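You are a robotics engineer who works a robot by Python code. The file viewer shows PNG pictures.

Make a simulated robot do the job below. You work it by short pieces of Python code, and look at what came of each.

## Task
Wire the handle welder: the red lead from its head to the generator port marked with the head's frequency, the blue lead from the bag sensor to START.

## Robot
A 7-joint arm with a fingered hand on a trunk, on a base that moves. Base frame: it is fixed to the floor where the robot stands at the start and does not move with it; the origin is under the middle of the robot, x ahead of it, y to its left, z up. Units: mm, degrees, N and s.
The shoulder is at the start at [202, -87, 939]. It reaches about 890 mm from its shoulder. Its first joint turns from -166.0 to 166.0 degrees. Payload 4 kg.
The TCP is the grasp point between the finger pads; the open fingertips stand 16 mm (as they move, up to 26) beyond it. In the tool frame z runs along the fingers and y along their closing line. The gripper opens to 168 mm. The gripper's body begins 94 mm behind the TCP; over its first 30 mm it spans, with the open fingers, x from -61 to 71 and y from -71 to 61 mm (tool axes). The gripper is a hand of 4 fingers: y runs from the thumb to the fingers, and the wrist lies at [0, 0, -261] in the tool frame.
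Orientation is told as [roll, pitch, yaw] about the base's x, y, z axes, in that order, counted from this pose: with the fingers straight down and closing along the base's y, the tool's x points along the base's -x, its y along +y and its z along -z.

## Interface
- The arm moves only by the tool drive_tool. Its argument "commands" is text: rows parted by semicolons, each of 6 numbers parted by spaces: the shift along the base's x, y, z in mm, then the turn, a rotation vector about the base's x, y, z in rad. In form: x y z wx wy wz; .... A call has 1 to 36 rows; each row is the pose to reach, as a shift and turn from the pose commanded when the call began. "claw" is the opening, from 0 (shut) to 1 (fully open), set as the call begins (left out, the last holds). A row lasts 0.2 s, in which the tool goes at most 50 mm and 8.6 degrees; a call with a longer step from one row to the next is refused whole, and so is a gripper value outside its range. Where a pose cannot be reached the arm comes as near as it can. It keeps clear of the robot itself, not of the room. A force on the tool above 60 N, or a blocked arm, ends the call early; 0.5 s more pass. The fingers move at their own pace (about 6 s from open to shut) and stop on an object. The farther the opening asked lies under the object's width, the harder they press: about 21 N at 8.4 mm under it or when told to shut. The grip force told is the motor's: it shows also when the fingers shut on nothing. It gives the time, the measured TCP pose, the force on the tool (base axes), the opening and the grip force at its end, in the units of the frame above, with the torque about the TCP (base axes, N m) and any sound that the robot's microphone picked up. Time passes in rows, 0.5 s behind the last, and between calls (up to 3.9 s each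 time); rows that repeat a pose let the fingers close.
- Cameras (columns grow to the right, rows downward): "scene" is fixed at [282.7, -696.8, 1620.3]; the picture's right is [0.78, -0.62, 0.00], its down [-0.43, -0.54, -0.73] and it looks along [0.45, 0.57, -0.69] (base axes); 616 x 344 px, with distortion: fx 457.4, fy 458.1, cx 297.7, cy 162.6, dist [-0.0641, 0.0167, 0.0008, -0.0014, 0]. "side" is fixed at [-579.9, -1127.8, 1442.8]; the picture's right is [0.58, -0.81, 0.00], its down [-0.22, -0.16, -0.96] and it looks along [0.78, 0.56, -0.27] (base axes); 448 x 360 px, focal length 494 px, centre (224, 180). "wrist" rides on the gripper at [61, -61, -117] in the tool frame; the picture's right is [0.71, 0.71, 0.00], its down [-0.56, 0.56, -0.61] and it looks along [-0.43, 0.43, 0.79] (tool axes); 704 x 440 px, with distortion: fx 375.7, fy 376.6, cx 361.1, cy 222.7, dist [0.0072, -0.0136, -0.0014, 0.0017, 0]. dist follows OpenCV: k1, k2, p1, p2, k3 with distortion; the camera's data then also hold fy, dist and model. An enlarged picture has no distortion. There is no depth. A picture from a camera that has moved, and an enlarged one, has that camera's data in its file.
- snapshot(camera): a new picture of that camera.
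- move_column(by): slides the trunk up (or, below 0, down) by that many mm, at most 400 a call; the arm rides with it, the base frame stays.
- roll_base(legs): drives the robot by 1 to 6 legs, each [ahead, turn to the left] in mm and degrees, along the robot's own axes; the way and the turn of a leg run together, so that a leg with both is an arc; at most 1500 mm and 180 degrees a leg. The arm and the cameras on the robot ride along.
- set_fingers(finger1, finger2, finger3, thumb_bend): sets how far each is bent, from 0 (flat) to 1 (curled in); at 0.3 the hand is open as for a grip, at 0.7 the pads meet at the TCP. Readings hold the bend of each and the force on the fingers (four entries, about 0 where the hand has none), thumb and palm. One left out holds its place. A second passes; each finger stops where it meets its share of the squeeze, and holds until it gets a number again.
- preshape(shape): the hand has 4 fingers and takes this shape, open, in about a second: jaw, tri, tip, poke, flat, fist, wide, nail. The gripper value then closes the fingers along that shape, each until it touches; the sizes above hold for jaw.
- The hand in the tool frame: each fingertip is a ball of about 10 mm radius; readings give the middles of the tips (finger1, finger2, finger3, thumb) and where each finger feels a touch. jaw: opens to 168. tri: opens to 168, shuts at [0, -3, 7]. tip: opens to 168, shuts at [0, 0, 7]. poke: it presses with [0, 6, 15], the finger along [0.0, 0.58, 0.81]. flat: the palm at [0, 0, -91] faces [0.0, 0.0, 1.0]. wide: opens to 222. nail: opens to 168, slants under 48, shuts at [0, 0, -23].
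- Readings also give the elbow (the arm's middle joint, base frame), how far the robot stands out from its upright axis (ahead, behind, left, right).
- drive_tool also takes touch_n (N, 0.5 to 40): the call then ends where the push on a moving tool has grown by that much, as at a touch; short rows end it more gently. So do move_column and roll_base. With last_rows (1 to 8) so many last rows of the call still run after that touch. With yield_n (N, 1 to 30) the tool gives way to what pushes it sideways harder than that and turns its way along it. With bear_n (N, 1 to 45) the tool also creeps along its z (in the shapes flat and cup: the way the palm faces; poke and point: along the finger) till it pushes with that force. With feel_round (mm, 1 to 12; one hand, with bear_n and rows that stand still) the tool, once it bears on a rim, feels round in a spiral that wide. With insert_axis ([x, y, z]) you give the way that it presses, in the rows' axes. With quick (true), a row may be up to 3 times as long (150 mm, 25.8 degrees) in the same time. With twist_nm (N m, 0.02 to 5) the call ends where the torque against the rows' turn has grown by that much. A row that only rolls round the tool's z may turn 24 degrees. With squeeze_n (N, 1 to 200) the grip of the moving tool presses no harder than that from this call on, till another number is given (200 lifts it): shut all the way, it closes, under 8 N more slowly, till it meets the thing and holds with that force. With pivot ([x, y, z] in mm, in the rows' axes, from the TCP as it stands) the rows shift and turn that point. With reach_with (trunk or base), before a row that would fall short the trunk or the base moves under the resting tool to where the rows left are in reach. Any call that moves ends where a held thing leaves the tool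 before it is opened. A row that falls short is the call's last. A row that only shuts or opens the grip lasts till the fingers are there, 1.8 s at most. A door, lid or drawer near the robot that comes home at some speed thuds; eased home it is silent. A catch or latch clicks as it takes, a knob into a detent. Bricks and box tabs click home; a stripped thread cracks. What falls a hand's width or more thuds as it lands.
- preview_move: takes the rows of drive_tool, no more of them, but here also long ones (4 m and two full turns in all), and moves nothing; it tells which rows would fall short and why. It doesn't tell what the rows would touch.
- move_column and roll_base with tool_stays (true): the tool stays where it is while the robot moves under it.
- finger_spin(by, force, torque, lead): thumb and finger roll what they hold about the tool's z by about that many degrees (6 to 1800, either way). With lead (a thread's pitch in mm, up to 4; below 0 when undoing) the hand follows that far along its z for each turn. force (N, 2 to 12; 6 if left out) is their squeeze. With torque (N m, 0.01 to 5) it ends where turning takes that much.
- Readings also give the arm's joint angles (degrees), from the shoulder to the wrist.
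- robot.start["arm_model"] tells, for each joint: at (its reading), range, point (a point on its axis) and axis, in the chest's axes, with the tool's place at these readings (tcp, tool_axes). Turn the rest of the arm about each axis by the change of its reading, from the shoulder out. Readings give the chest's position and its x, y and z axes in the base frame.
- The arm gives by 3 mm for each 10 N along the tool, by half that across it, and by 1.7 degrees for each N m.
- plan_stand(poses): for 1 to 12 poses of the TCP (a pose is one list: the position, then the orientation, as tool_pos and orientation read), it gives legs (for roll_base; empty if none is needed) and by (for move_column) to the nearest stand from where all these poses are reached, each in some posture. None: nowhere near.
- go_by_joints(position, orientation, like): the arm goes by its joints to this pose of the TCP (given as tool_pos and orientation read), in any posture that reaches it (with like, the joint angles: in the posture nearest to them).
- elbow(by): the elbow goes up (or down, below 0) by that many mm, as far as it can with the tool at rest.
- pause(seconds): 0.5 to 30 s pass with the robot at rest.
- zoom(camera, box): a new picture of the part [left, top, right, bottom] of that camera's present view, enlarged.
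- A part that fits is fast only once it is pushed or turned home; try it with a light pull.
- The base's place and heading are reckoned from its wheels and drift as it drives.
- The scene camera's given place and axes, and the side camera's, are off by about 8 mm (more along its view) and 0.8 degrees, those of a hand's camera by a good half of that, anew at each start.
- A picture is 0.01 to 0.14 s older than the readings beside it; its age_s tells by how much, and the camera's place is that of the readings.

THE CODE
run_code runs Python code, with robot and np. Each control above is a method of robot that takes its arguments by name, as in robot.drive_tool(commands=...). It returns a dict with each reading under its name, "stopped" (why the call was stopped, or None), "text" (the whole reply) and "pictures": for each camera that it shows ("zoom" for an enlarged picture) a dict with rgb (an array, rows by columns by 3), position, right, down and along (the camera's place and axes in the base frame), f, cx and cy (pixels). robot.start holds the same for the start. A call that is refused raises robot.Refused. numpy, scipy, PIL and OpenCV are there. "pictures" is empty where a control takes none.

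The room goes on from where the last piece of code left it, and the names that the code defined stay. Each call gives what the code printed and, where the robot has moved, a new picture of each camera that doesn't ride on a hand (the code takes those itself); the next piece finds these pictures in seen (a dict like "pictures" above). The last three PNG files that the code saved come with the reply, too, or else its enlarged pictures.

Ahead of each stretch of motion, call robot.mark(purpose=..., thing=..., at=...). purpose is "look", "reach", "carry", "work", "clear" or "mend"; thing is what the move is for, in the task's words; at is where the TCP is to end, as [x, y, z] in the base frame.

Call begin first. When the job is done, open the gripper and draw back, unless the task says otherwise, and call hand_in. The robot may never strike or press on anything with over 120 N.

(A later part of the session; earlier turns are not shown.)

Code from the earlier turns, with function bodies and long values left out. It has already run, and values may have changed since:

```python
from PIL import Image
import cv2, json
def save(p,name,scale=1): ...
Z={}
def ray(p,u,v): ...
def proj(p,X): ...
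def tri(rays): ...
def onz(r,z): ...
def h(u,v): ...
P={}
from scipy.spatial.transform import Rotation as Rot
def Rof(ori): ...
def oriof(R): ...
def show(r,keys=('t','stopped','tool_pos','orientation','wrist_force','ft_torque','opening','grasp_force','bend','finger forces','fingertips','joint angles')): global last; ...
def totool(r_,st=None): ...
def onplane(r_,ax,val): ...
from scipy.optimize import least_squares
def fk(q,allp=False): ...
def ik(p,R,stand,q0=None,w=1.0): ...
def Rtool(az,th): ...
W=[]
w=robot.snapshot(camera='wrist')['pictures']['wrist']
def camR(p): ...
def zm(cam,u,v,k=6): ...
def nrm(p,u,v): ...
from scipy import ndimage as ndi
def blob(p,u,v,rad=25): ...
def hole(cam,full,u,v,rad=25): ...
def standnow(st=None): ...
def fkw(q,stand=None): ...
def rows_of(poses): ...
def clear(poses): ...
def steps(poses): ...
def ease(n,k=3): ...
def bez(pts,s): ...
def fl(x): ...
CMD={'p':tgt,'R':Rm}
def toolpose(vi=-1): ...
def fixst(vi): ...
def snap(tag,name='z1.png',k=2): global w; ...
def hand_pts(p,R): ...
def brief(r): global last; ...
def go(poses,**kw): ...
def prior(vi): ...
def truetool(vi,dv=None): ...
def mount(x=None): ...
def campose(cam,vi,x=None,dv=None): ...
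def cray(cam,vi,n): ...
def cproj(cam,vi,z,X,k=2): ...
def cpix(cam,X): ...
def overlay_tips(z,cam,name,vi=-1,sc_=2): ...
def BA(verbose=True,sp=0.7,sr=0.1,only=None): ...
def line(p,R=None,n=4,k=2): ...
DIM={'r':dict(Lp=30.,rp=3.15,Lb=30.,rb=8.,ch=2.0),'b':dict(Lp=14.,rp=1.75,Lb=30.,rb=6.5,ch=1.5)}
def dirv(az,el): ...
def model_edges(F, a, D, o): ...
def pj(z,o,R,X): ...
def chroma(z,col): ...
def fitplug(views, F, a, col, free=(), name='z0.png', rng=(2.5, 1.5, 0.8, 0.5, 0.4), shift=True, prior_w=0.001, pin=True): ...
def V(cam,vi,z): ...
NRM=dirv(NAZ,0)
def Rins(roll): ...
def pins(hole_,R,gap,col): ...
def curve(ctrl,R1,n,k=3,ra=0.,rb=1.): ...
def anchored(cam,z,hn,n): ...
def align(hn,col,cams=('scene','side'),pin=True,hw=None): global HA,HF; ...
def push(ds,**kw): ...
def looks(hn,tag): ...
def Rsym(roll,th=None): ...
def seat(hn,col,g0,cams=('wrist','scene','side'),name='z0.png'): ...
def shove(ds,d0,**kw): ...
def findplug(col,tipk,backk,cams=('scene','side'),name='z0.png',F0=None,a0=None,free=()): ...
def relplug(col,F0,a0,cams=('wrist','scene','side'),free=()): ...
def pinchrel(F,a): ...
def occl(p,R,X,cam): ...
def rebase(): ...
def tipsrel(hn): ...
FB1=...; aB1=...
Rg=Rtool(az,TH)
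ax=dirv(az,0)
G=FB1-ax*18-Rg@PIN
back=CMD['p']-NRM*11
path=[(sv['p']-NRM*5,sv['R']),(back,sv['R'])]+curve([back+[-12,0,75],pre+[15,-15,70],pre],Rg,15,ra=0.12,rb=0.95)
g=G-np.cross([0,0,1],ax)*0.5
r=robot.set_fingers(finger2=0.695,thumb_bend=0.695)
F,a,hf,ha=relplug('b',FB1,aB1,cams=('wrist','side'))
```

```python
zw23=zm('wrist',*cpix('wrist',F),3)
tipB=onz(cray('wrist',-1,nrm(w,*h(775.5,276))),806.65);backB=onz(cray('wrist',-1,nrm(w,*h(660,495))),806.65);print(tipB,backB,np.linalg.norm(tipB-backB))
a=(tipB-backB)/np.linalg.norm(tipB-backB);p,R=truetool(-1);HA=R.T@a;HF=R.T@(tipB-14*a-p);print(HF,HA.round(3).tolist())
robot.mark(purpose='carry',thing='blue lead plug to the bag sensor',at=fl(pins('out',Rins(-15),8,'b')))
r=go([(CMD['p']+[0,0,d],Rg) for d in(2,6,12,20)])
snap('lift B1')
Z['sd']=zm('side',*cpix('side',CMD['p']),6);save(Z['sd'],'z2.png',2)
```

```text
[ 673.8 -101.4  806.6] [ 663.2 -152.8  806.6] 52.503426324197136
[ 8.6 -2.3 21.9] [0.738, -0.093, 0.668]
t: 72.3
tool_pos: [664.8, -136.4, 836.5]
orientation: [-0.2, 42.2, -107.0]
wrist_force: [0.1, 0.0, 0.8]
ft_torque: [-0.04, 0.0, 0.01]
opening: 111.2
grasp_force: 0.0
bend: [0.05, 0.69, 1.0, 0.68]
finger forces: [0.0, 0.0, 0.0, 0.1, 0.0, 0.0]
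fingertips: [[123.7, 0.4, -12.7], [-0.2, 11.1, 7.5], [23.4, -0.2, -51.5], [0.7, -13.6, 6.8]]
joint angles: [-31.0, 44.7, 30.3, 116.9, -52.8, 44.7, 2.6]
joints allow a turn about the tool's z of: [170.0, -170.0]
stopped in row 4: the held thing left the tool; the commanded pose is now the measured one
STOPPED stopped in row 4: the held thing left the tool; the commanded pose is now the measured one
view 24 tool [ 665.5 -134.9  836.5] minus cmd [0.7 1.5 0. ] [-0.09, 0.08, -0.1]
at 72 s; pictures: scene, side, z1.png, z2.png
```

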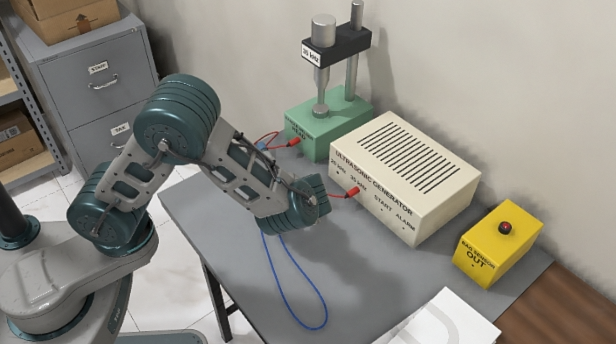

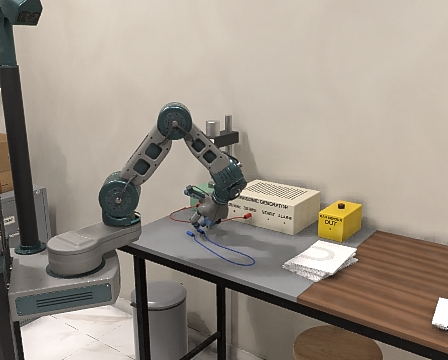

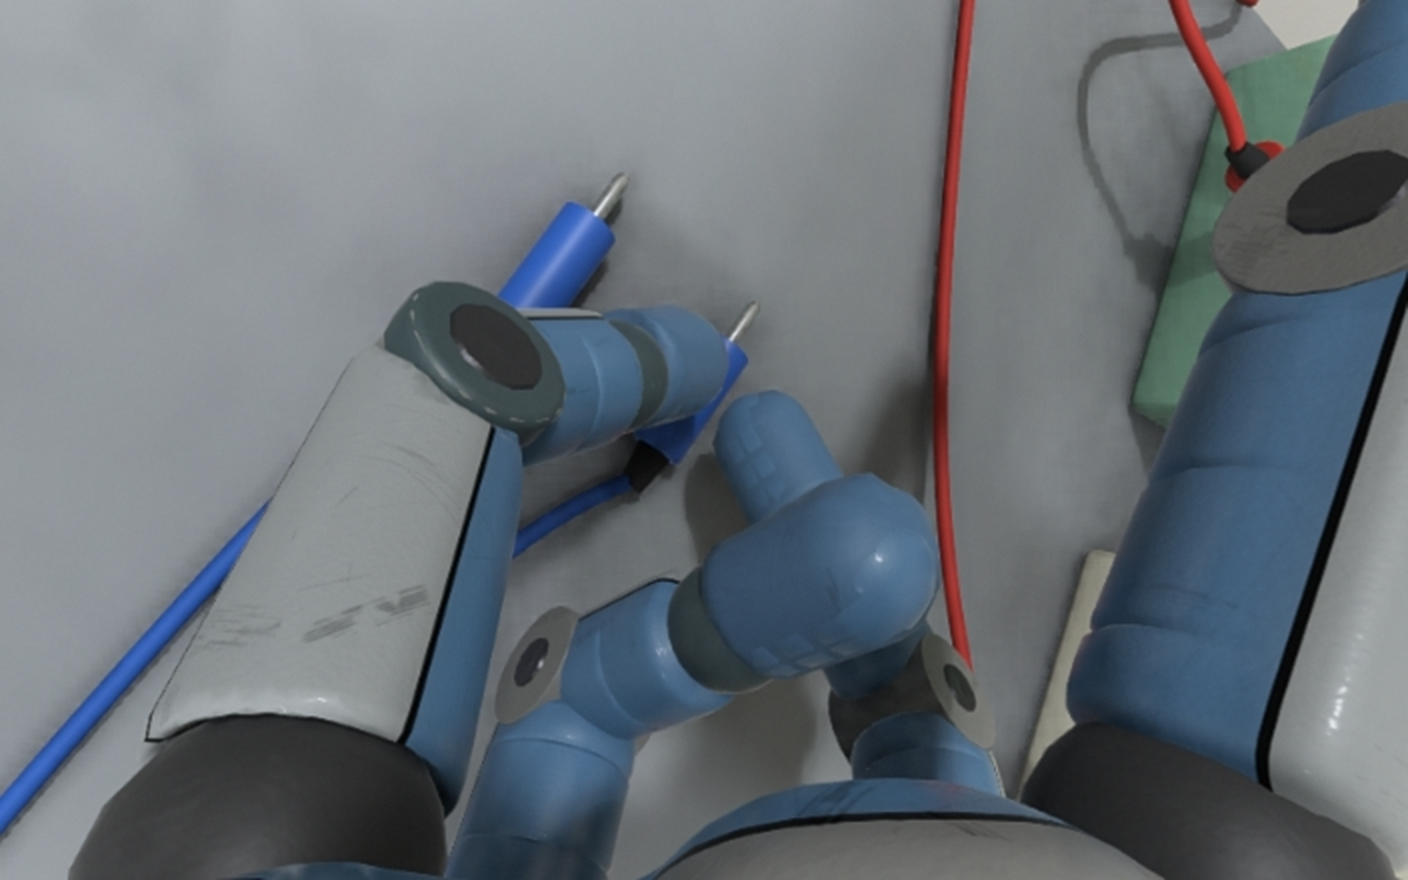

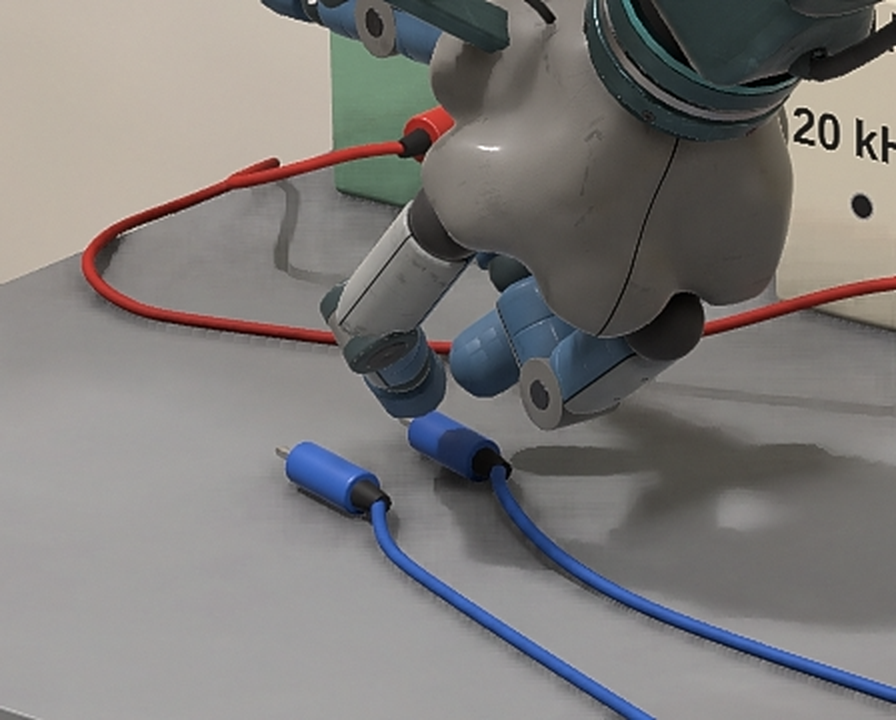

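```python
W[-1]['contact']=True;W[-1].pop('prior',None);rebase()
tipB=onz(cray('wrist',-1,nrm(w,*h(757,302))),806.8);backB=onz(cray('wrist',-1,nrm(w,*h(633,484))),806.8);print(tipB,backB)
a=(tipB-backB)/np.linalg.norm(tipB-backB)
FB1,aB1,hf,ha=relplug('b',tipB-14*a,a,cams=('wrist','side'))
TH=50
az=np.degrees(np.arctan2(aB1[1],aB1[0]));ax=dirv(az,0);Rg=Rtool(az,TH)
G=FB1-ax*17-Rg@np.array([0,0,7.]);G[2]=815.4;print(G,CMD['p'],clear([(G,Rg)]))
print(robot.preview_move(commands=rows_of([(G+[0,0,10],Rg),(G,Rg)]))['text'])
```

```text
[ 679.5 -102.2  806.8] [ 663.  -152.3  806.8]
F [ 677.03 -114.3   802.99] az,el [72.83  1.41] shifts [0.03 2.91] {} n [57, 60] cost 29.8
[ 670.4 -135.7  815.4] [ 665.2 -135.6  836.3] {'gen': (98, 6), 'headbase': (128, 0), 'block': (202, 0), 'horn': (179, 0), 'sens': (239, 13), 'btn': (294, 13), 'paper': (163, 13), 'table': (1, 5)}
every row is in reach
fingertips at the last pose, as now bent (base frame): [[691.0, -69.0, 919.0], [682.0, -135.0, 811.0], [663.0, -160.0, 868.0], [660.0, -128.0, 811.0]]
at 72 s; pictures: scene, side, z0.png
```

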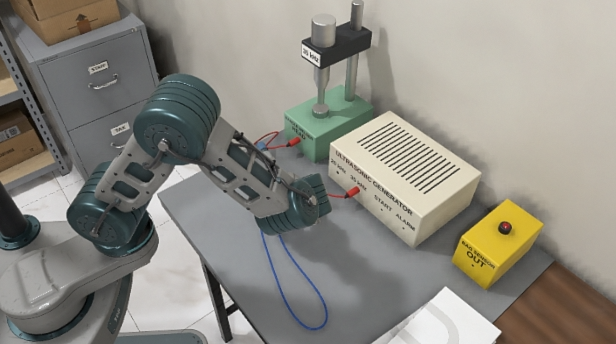

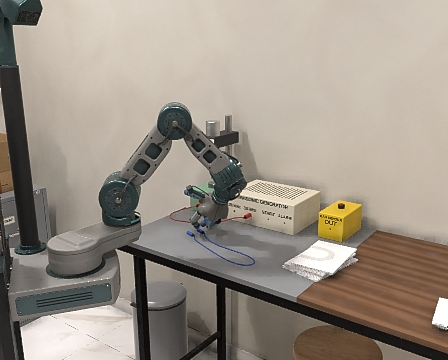

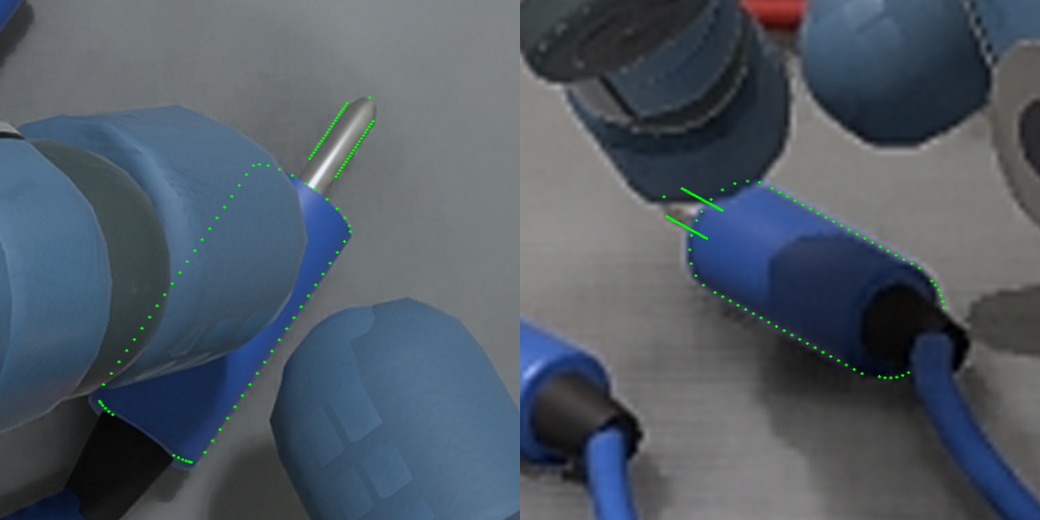

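```python
def fitplug(views,F,a,col,free=(),name='z0.png',rng=(2.5,1.5,0.8,0.5,0.4),shift=True,prior_w=1e-3,pin=True,zfix=None,sw=6):
    D=dict(DIM[col]);x=np.r_[F,np.degrees(np.arctan2(a[1],a[0])),np.degrees(np.arcsin(a[2])),np.zeros(2*len(views)),[D[k] for k in free]];x00=x.copy();nv=len(views)
    ims=[(ndi.gaussian_filter(chroma(z,col),0.8),ndi.gaussian_filter(z['rgb'].astype(float),(0.8,0.8,0))) for z,_,_ in views]
    def un(x):
        d=dict(D);d.update(zip(free,x[5+2*nv:]));return x[:3],dirv(*x[3:5]),d
    def vw(x,i):
        z,o,R=views[i];return z,o+R[:,:2]@x[5+2*i:7+2*i],R
    def px(i,q):
        im=ims[i][1];return im[int(np.clip(round(q[1]),0,im.shape[0]-1)),int(np.clip(round(q[0]),0,im.shape[1]-1))]
    def bluish(c): return (c[2]-c[0])/(c.sum()+20)>0.085
    cth=0.2 if col=='r' else 0.16
    for rg in rng:
        M=[]
        for i in range(nv):
            z,o,R=vw(x,i);Pn,T,K,N=model_edges(*un(x),o);uv=pj(z,o,R,Pn);t=pj(z,o,R,Pn+.1*T)-uv;t/=np.linalg.norm(t,axis=1)[:,None];n=np.c_[-t[:,1],t[:,0]]
            n*=np.sign(((pj(z,o,R,Pn+.1*N)-uv)*n).sum(1))[:,None]
            ppm=z['f']/((x[:3]-o)@R[:,2]);L=max(rg*ppm,2.5);ts=np.arange(-L,L+.01,.25);m=[]
            for j in range(len(uv)):
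                xy=uv[j]+ts[:,None]*n[j]
                if xy.min()<1 or xy[:,0].max()>z['rgb'].shape[1]-2 or xy[:,1].max()>z['rgb'].shape[0]-2: continue
                if K[j]=='body':
                    g=ndi.map_coordinates(ims[i][0],[xy[:,1],xy[:,0]],order=3,prefilter=False);dg=-np.gradient(g);k=dg.argmax()
                    q=xy[k]-2*n[j]
                    if dg[k]<0.006 or ndi.map_coordinates(ims[i][0],[[q[1]],[q[0]]],order=1)[0]<cth: continue
                    if col=='b' and bluish(px(i,xy[k]+3.5*n[j])): continue
                else:
                    if rg>0.9 or not pin: continue
                    g=np.array([ndi.map_coordinates(ims[i][1][...,c],[xy[:,1],xy[:,0]],order=3,prefilter=False) for c in range(3)]);dg=np.linalg.norm(np.gradient(g,axis=1),axis=0);k=dg.argmax()
                    if dg[k]<1.5 or bluish(px(i,xy[k]+2*n[j])) or bluish(px(i,xy[k]-2*n[j])): continue
                if k in(0,len(ts)-1): continue
                m.append((j,xy[k],n[j],1. if K[j]=='body' or i==0 else .3))
            M.append((np.array([q[0] for q in m],int),np.array([q[1] for q in m]).reshape(-1,2),np.array([q[2] for q in m]).reshape(-1,2),np.array([q[3] for q in m])))
        def f(x):
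            r=[]
            for i in range(nv):
                z,o,R=vw(x,i);Pn=model_edges(*un(x),o)[0];j,xy,n,wt=M[i]
                if len(j): r.append(((pj(z,o,R,Pn[j])-xy)*n).sum(1)*wt)
                r.append(np.tile(x[5+2*i:7+2*i]*(100 if i==0 or not shift else sw/3),9))
            if zfix is not None: r.append(np.tile([(x[2]-zfix)*20,x[4]*20],5))
            r.append((x-x00)*prior_w);return np.concatenate(r)
        s=least_squares(f,x,loss='soft_l1',f_scale=0.7,max_nfev=25);x=s.x
    F,a,d=un(x);tiles=[]
    for i in range(nv):
        z,o,R=vw(x,i);c=pj(z,o,R,F+a*(d['Lp']-d['Lb'])/2)[0];ppm=z['f']/((F-o)@R[:,2]);k=7.5/ppm*(1.15 if col=='b' else 1)
        A=np.array([[k,0,260-k*c[0]],[0,k,260-k*c[1]]]);im=cv2.warpAffine(z['rgb'],A,(520,520),flags=cv2.INTER_CUBIC)
        for j,q in enumerate(pj(z,o,R,np.vstack([model_edges(F,a,d,o)[0],F+a*d['Lp']]))): cv2.circle(im,tuple(np.round((A@np.r_[q,1])*16).astype(int)),14,(0,255,0) if j in M[i][0] else (255,0,0),-1,cv2.LINE_AA,4)
        tiles.append(im)
    if name: Image.fromarray(np.hstack(tiles)).save(name)
    with np.printoptions(precision=2): print('F',F,'az,el',x[3:5],'shifts',x[7:5+2*nv],{k:round(d[k],2) for k in free},'n',[len(m[0]) for m in M],'cost',round(s.cost,1))
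    return F,a
def ontable(F0,a0,cams=('wrist','side')):
    return fitplug([V(c,-1,zm(c,*cpix(c,F0),3 if c=='wrist' else 6)) for c in cams],F0,a0,'b',zfix=806.8)
FB1,aB1=ontable(tipB-14*a,a)
az=np.degrees(np.arctan2(aB1[1],aB1[0]));ax=dirv(az,0);Rg=Rtool(az-2,TH)
G=FB1-ax*17-Rg@np.array([0,-0.3,7.]);G[2]=815.4;print(G)
robot.mark(purpose='mend',thing='blue lead plug, gripped anew',at=fl(G))
r=robot.set_fingers(finger2=0.657,thumb_bend=0.657);print(r['fingertips'])
Rh=Rot.from_matrix(np.array([Rg,CMD['R']])).mean().as_matrix()
r=go([((G+CMD['p'])/2+[0,0,8],Rh)]+[(G+[0,0,d],Rg) for d in(14,8,4,1.5,0)],touch_n=9)
snap('down B1b');W[-1]['contact']=True
F,a=ontable(FB1,aB1);d=pinchrel(F,a)
```

```text
F [ 675.17 -115.44  806.8 ] az,el [71.52  0.  ] shifts [-0.14  0.14] {} n [53, 55] cost 5.6
[ 668.2 -136.7  815.4]
[[123.7, 0.4, -12.7], [0.3, 19.7, 6.1], [23.4, -0.2, -51.5], [0.7, -19.1, 6.8]]
t: 74.9
tool_pos: [668.3, -137.5, 816.1]
orientation: [-0.1, 50.1, -110.7]
wrist_force: [-1.0, 0.3, 0.2]
ft_torque: [-0.01, 0.01, 0.01]
opening: 111.7
grasp_force: 0.0
bend: [0.05, 0.65, 1.0, 0.65]
finger forces: [0.0, 0.0, 0.0, 0.1, 0.1, 0.1]
fingertips: [[123.7, 0.4, -12.7], [0.3, 19.7, 6.1], [23.4, -0.2, -51.5], [0.7, -19.1, 6.8]]
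joint angles: [-28.0, 45.7, 38.9, 117.1, -57.0, 39.6, -0.3]
joints allow a turn about the tool's z of: [170.0, -170.0]
view 25 tool [ 668.8 -136.5  815.7] minus cmd [0.6 0.2 0.3] [0.12, -0.1, -0.12]
F [ 675.54 -116.02  806.8 ] az,el [71.42 -0.  ] shifts [ 0.03 -0.03] {} n [78, 47] cost 6.3
pinch rel front: along -16.9 left -0.5 up 5.3 [ 668.5 -137.   815.9] [ 668.2 -136.7  815.4]
at 75 s; pictures: scene, side, z1.png, z0.png
```

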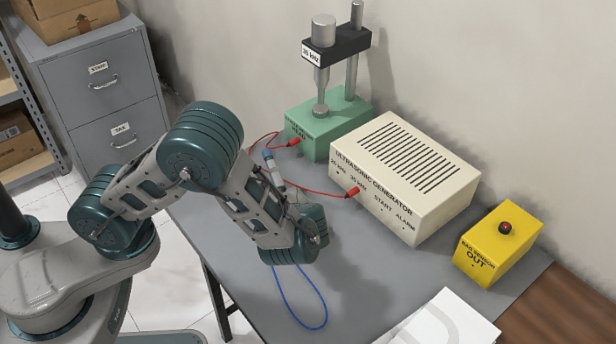

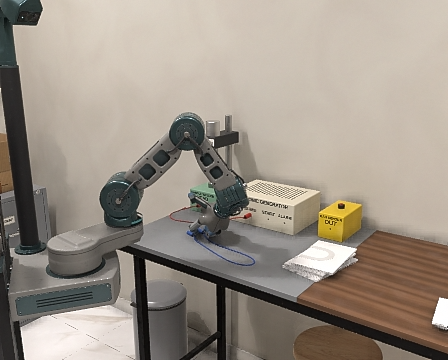

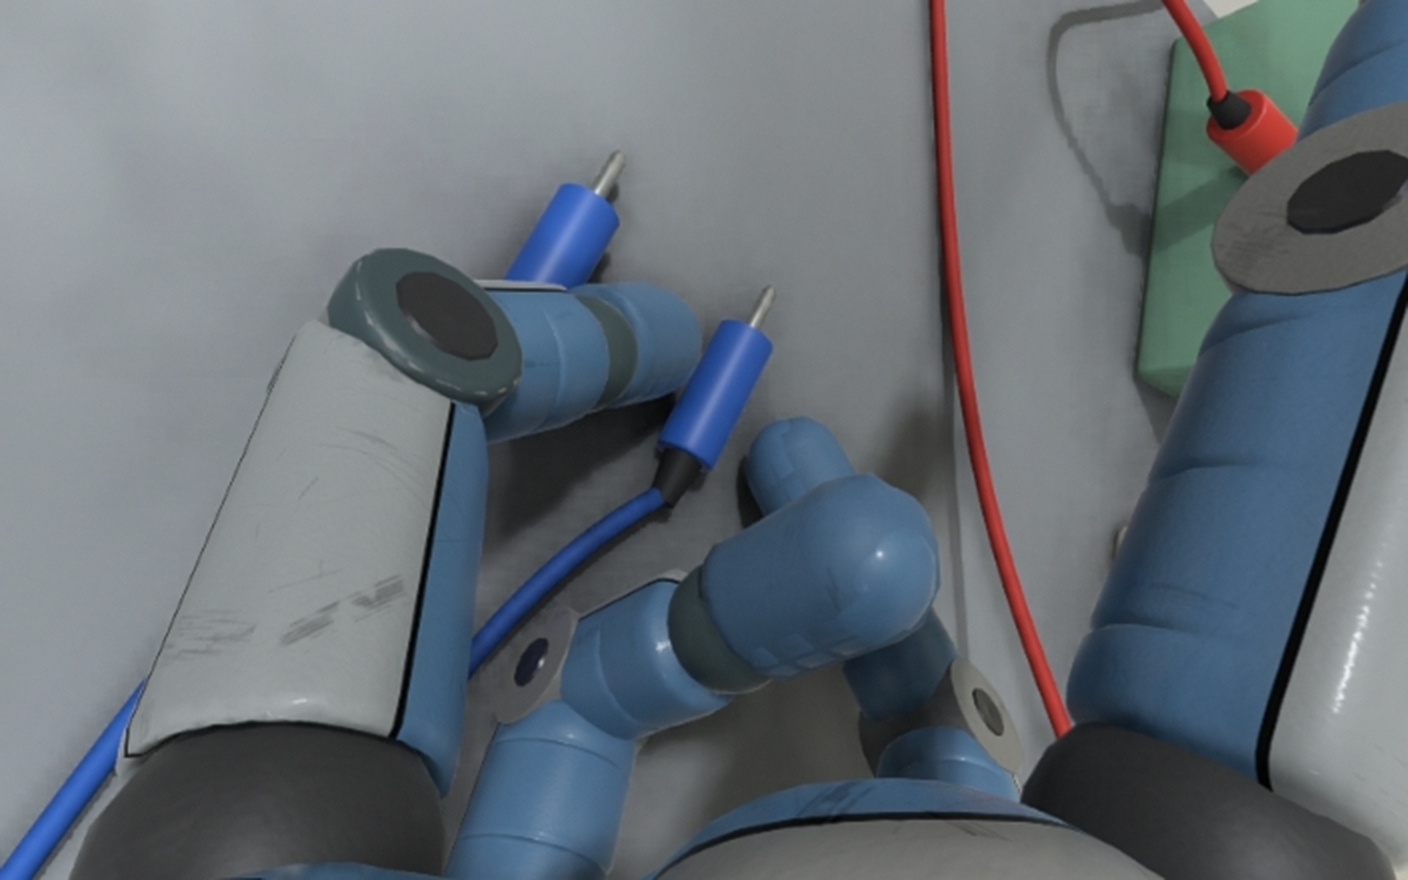

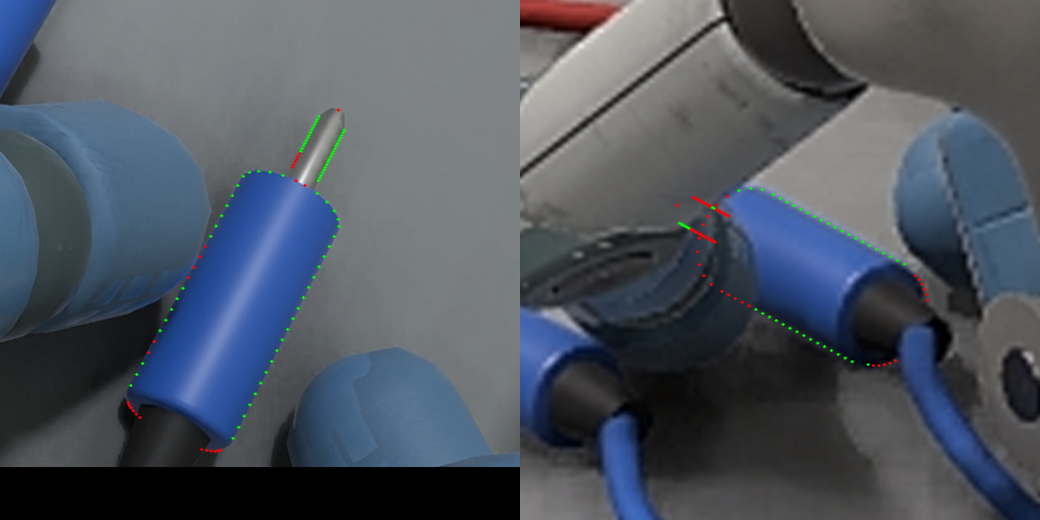

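```python
c0=CMD['p'].copy()
r=go([(c0+[-0.3,0.1,-d],Rg) for d in(0.7,1.4,2.0,2.5)],touch_n=7)
snap('down B1c');W[-1]['contact']=True
F,a=ontable(FB1,aB1);d=pinchrel(F,a)
```

```text
t: 76.5
tool_pos: [668.2, -137.7, 815.6]
orientation: [-0.1, 50.1, -110.7]
wrist_force: [0.7, 0.2, 0.5]
ft_torque: [0.05, 0.01, 0.0]
opening: 111.5
grasp_force: 0.1
bend: [0.05, 0.65, 1.0, 0.64]
finger forces: [0.1, 0.4, 0.0, 0.0, 0.0, 0.1]
fingertips: [[123.7, 0.4, -12.7], [0.3, 19.7, 6.1], [23.4, -0.2, -51.5], [0.7, -19.6, 6.2]]
joint angles: [-27.9, 45.6, 39.0, 117.1, -57.0, 39.6, -0.4]
joints allow a turn about the tool's z of: [170.0, -170.0]
stopped in row 4: the force on the tool changed by as much as was asked; the commanded pose now lies on the row's line, as far along as the tool got
STOPPED stopped in row 4: the force on the tool changed by as much as was asked; the commanded pose now lies on the row's line, as far along as the tool got
view 26 tool [ 668.6 -136.8  815.2] minus cmd [ 0.4  0.9 -0.4] [0.01, -0.1, 0.03]
F [ 675.52 -116.02  806.8 ] az,el [71.44 -0.  ] shifts [ 0.01 -0.03] {} n [79, 45] cost 5.6
pinch rel front: along -17.3 left -0.3 up 5.0 [ 668.4 -137.2  815.4] [ 668.2 -137.7  815.6]
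at 76 s; pictures: scene, side, z1.png, z0.png
```

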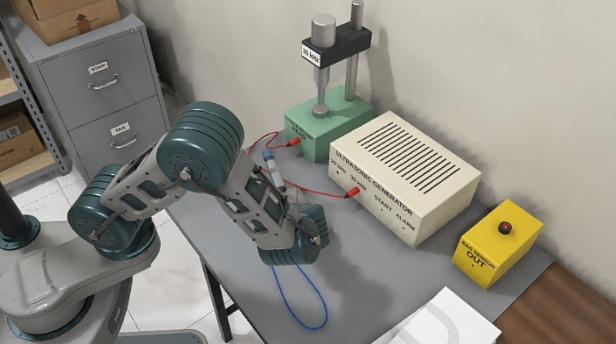

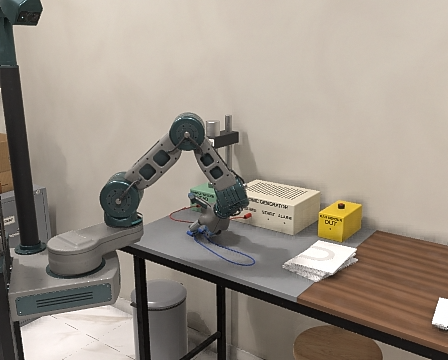

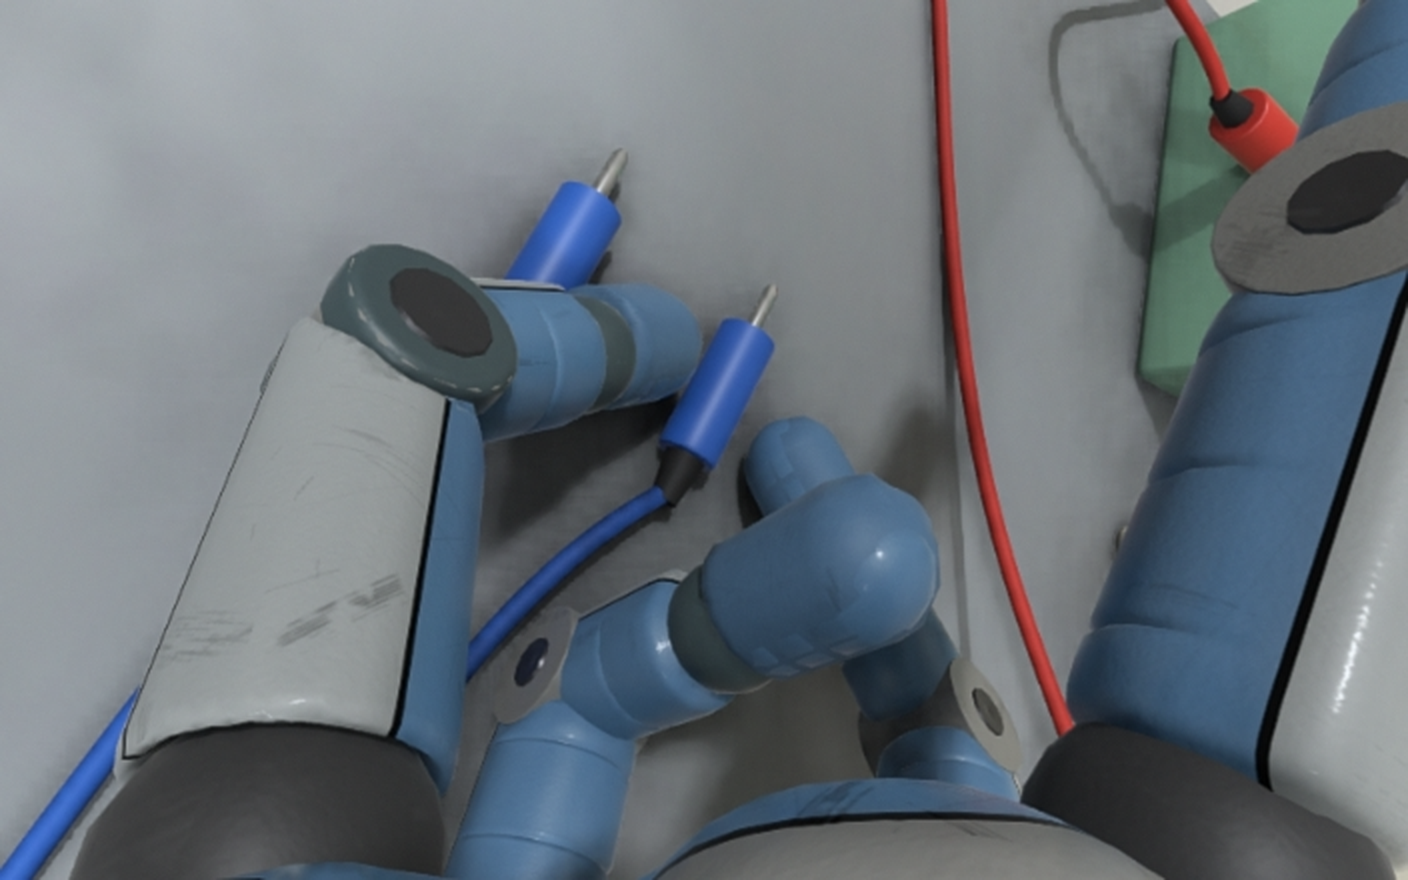

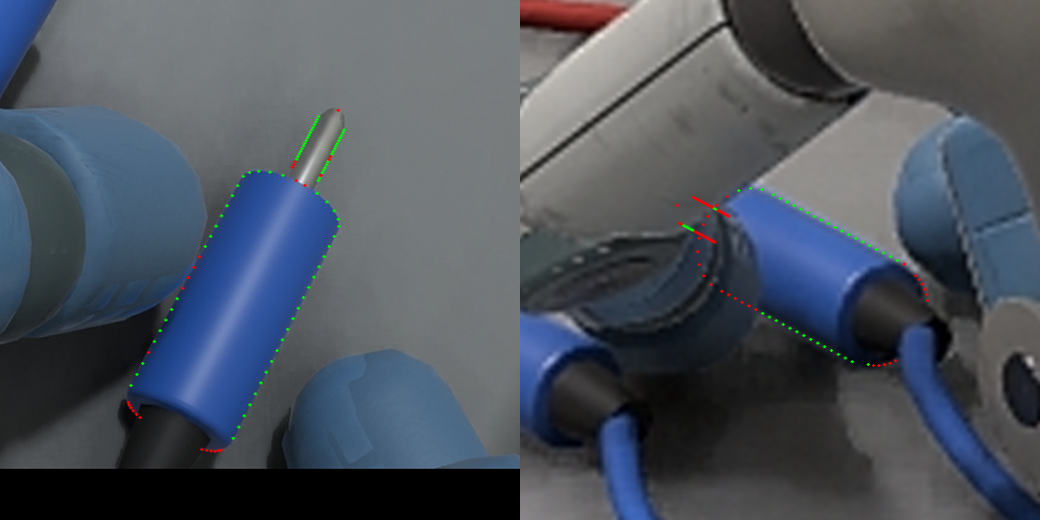

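```python
rebase();CMD['R']=Rg
r=go([(CMD['p']+[0,0,-0.9],Rg)])
r=robot.set_fingers(finger2=0.694,thumb_bend=0.697);brief(r)
snap('closed B1b');W[-1]['contact']=True
F,a=ontable(FB1,aB1);d=pinchrel(F,a)
```

```text
t: 76.9
tool_pos: [667.3, -137.5, 815.4]
orientation: [0.0, 50.1, -110.6]
wrist_force: [0.8, 0.0, 4.3]
ft_torque: [0.0, -0.04, -0.04]
opening: 111.8
grasp_force: 1.4
bend: [0.05, 0.65, 1.0, 0.64]
finger forces: [0.0, 1.3, 0.0, 0.1, 2.0, 0.0]
fingertips: [[123.7, 0.4, -12.7], [0.3, 19.7, 6.1], [23.4, -0.2, -51.5], [0.7, -19.6, 6.2]]
touch: [-, [-5.8, 20.6, 17.4], -, [-6.6, -21.5, 16.9]]
joint angles: [-27.9, 45.6, 39.1, 117.1, -57.0, 39.6, -0.5]
joints allow a turn about the tool's z of: [170.0, -170.0]
t: 77.8
tool_pos: [667.1, -136.7, 816.3]
orientation: [-0.3, 50.2, -110.6]
wrist_force: [-1.0, 1.4, 5.2]
mean force: [-1.29, 0.24, 4.8]
ft_torque: [0.09, 0.05, 0.01]
opening: 111.1
grasp_force: 2.3
bend: [0.05, 0.67, 1.0, 0.69]
finger forces: [0.0, 0.1, 0.1, 0.0, 5.2, 0.0]
fingertips: [[123.7, 0.4, -12.7], [-0.3, 14.8, 6.0], [23.4, -0.2, -51.5], [-0.3, -14.4, 7.9]]
touch: [-, -, -, [-6.3, -15.5, 18.3]]
joint angles: [-27.9, 45.5, 39.1, 117.0, -57.1, 39.8, -0.3]
view 27 tool [ 667.7 -136.4  815.9] minus cmd [-0.7  0.8  1.5] [0.28, 0.21, 0.05]
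F [ 675.49 -115.75  806.8 ] az,el [71.81 -0.  ] shifts [ 0.   -0.01] {} n [53, 38] cost 6.9
pinch rel front: along -17.2 left 0.8 up 4.6 [ 667.4 -136.6  816.1] [ 668.3 -137.3  814.4]
at 78 s; pictures: scene, side, z1.png, z0.png
```

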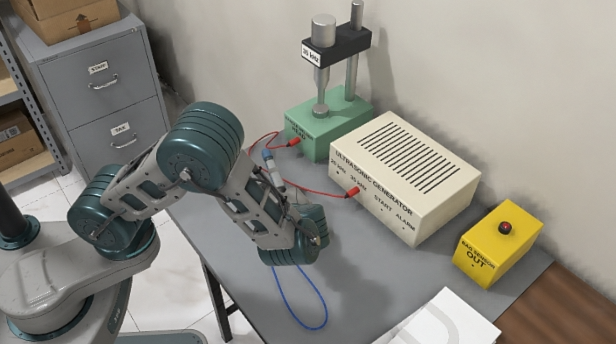

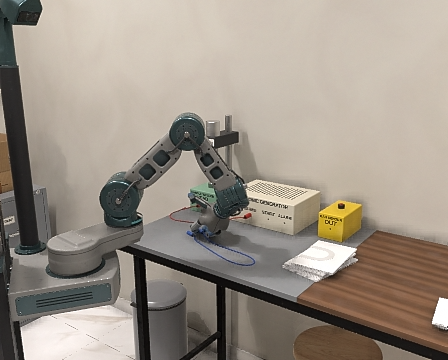

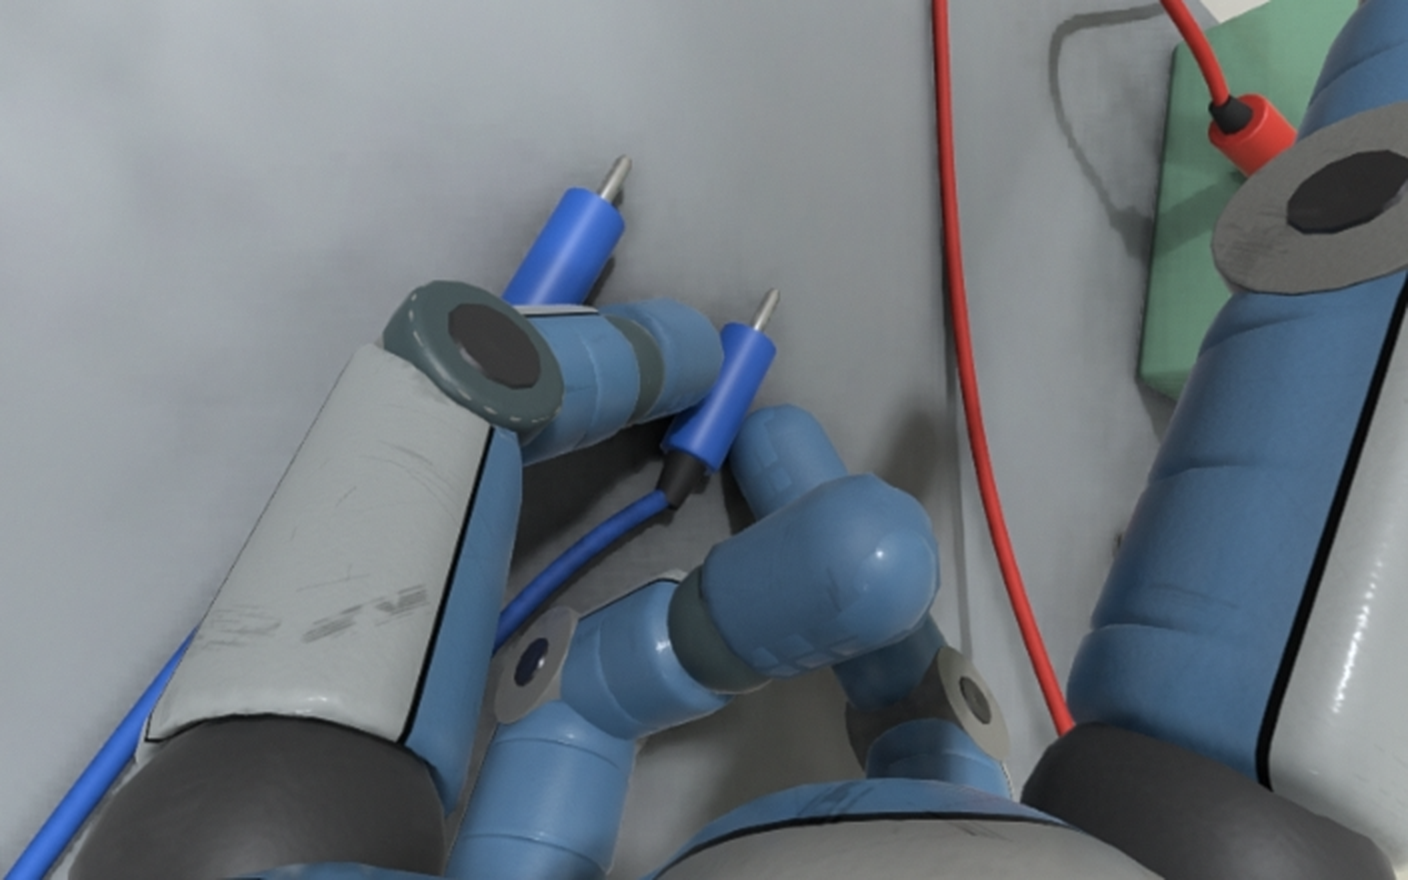

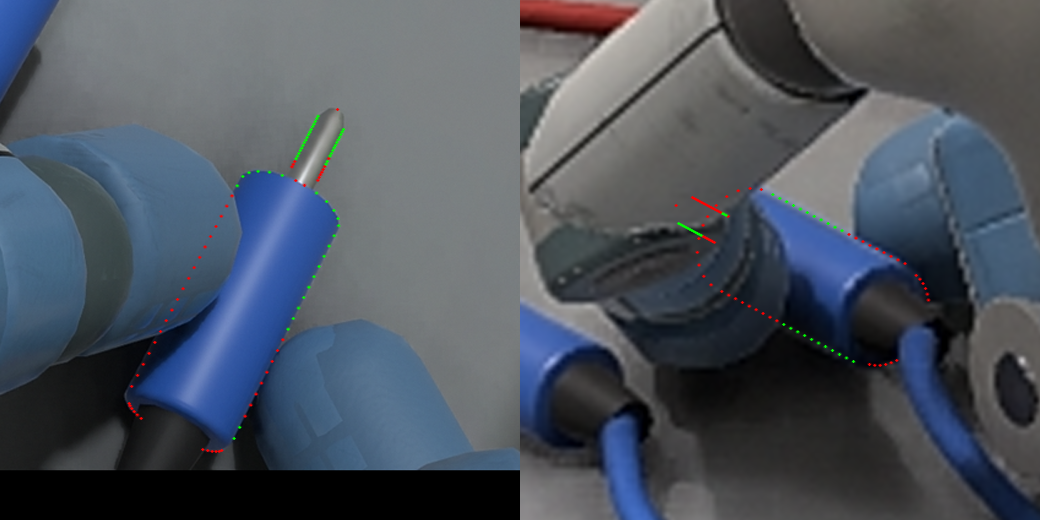

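```python
r=robot.set_fingers(finger2=0.70,thumb_bend=0.70);brief(r)
snap('closed B1c');W[-1]['contact']=True
F,a=ontable(FB1,aB1);d=pinchrel(F,a)
```

```text
t: 79.1
tool_pos: [668.3, -138.1, 816.9]
orientation: [0.2, 50.3, -110.5]
wrist_force: [2.1, 0.3, 3.3]
mean force: [-0.82, 0.17, 6.23]
ft_torque: [0.0, -0.03, -0.04]
opening: 111.1
grasp_force: 6.8
bend: [0.05, 0.7, 1.0, 0.67]
finger forces: [0.0, 8.3, 0.0, 0.0, 5.4, 0.0]
fingertips: [[123.7, 0.4, -12.7], [0.4, 9.3, 7.0], [23.4, -0.2, -51.5], [0.3, -15.3, 6.6]]
touch: [-, [-2.4, 3.4, 10.5], -, [-1.4, -9.2, 8.7]]
joint angles: [-27.9, 45.6, 39.1, 117.0, -57.1, 39.5, -0.5]
view 28 tool [ 669.7 -136.5  816.2] minus cmd [1.4 0.7 1.8] [0.13, -0.18, -0.16]
F [ 673.32 -114.89  806.8 ] az,el [73.52  0.  ] shifts [ 0.01 -0.03] {} n [52, 25] cost 4.6
pinch rel front: along -17.1 left 0.4 up 5.7 [ 669.  -137.3  816.6] [ 668.3 -137.3  814.4]
at 79 s; pictures: scene, side, z1.png, z0.png
```

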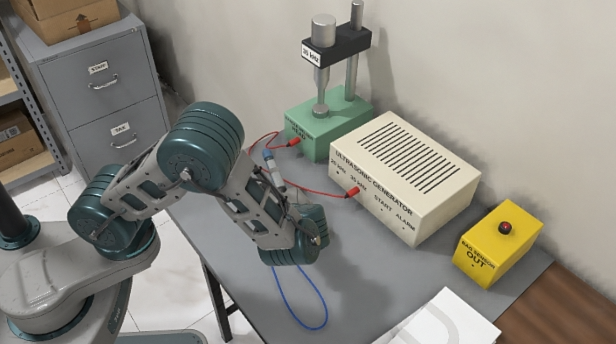

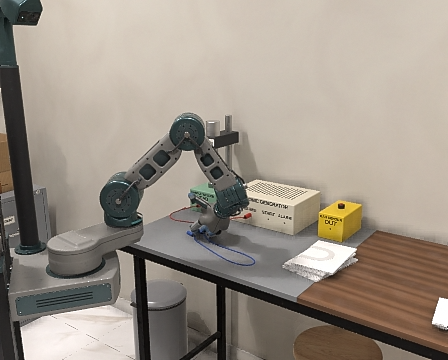

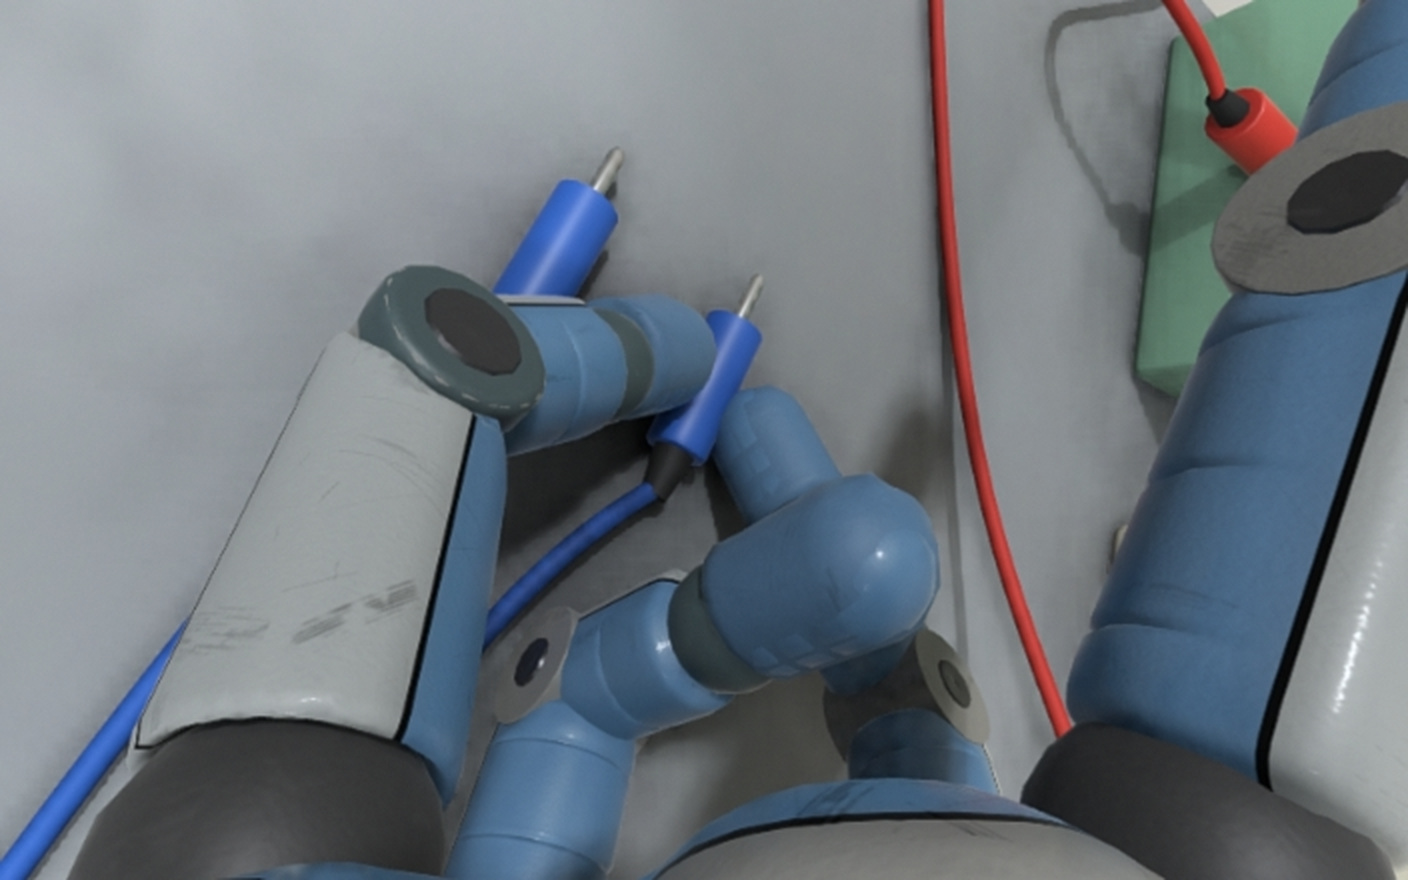

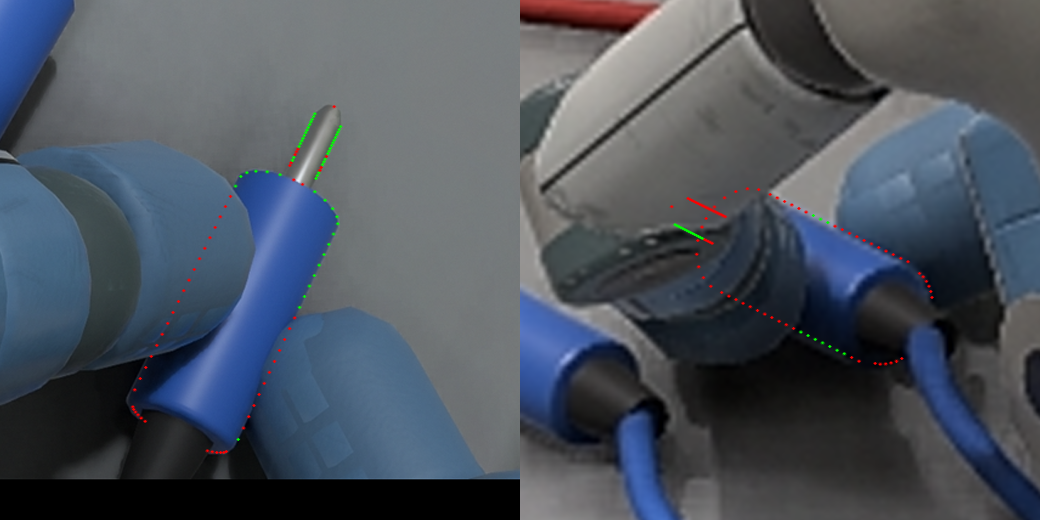

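```python
r=robot.set_fingers(finger2=0.690,thumb_bend=0.686);brief(r)
snap('closed B1d');W[-1]['contact']=True
F,a=ontable(FB1,aB1);d=pinchrel(F,a)
```

```text
t: 80.5
tool_pos: [666.9, -138.2, 817.6]
orientation: [0.0, 50.1, -110.5]
wrist_force: [-3.4, -0.5, 7.1]
mean force: [-1.0, -0.17, 5.09]
ft_torque: [0.05, 0.0, 0.07]
opening: 111.4
grasp_force: 6.0
bend: [0.05, 0.67, 1.0, 0.7]
finger forces: [0.0, 4.9, 0.1, 0.1, 7.6, 0.0]
fingertips: [[123.7, 0.4, -12.7], [-0.5, 13.3, 9.3], [23.4, -0.2, -51.5], [-0.6, -11.8, 8.2]]
touch: [-, [-2.7, 7.5, 12.1], -, [-2.4, -6.3, 12.3]]
joint angles: [-27.8, 45.6, 39.0, 117.1, -57.1, 39.9, -0.4]
view 29 tool [ 668.1 -138.1  817.6] minus cmd [-0.2 -0.9  3.2] [0.2, -0.06, 0.04]
F [ 675.41 -115.62  806.8 ] az,el [73.28  0.  ] shifts [ 0.06 -0.13] {} n [45, 32] cost 6.3
pinch rel front: along -17.6 left -0.1 up 4.8 [ 667.5 -138.2  817.6] [ 668.3 -137.3  814.4]
at 80 s; pictures: scene, side, z1.png, z0.png
```

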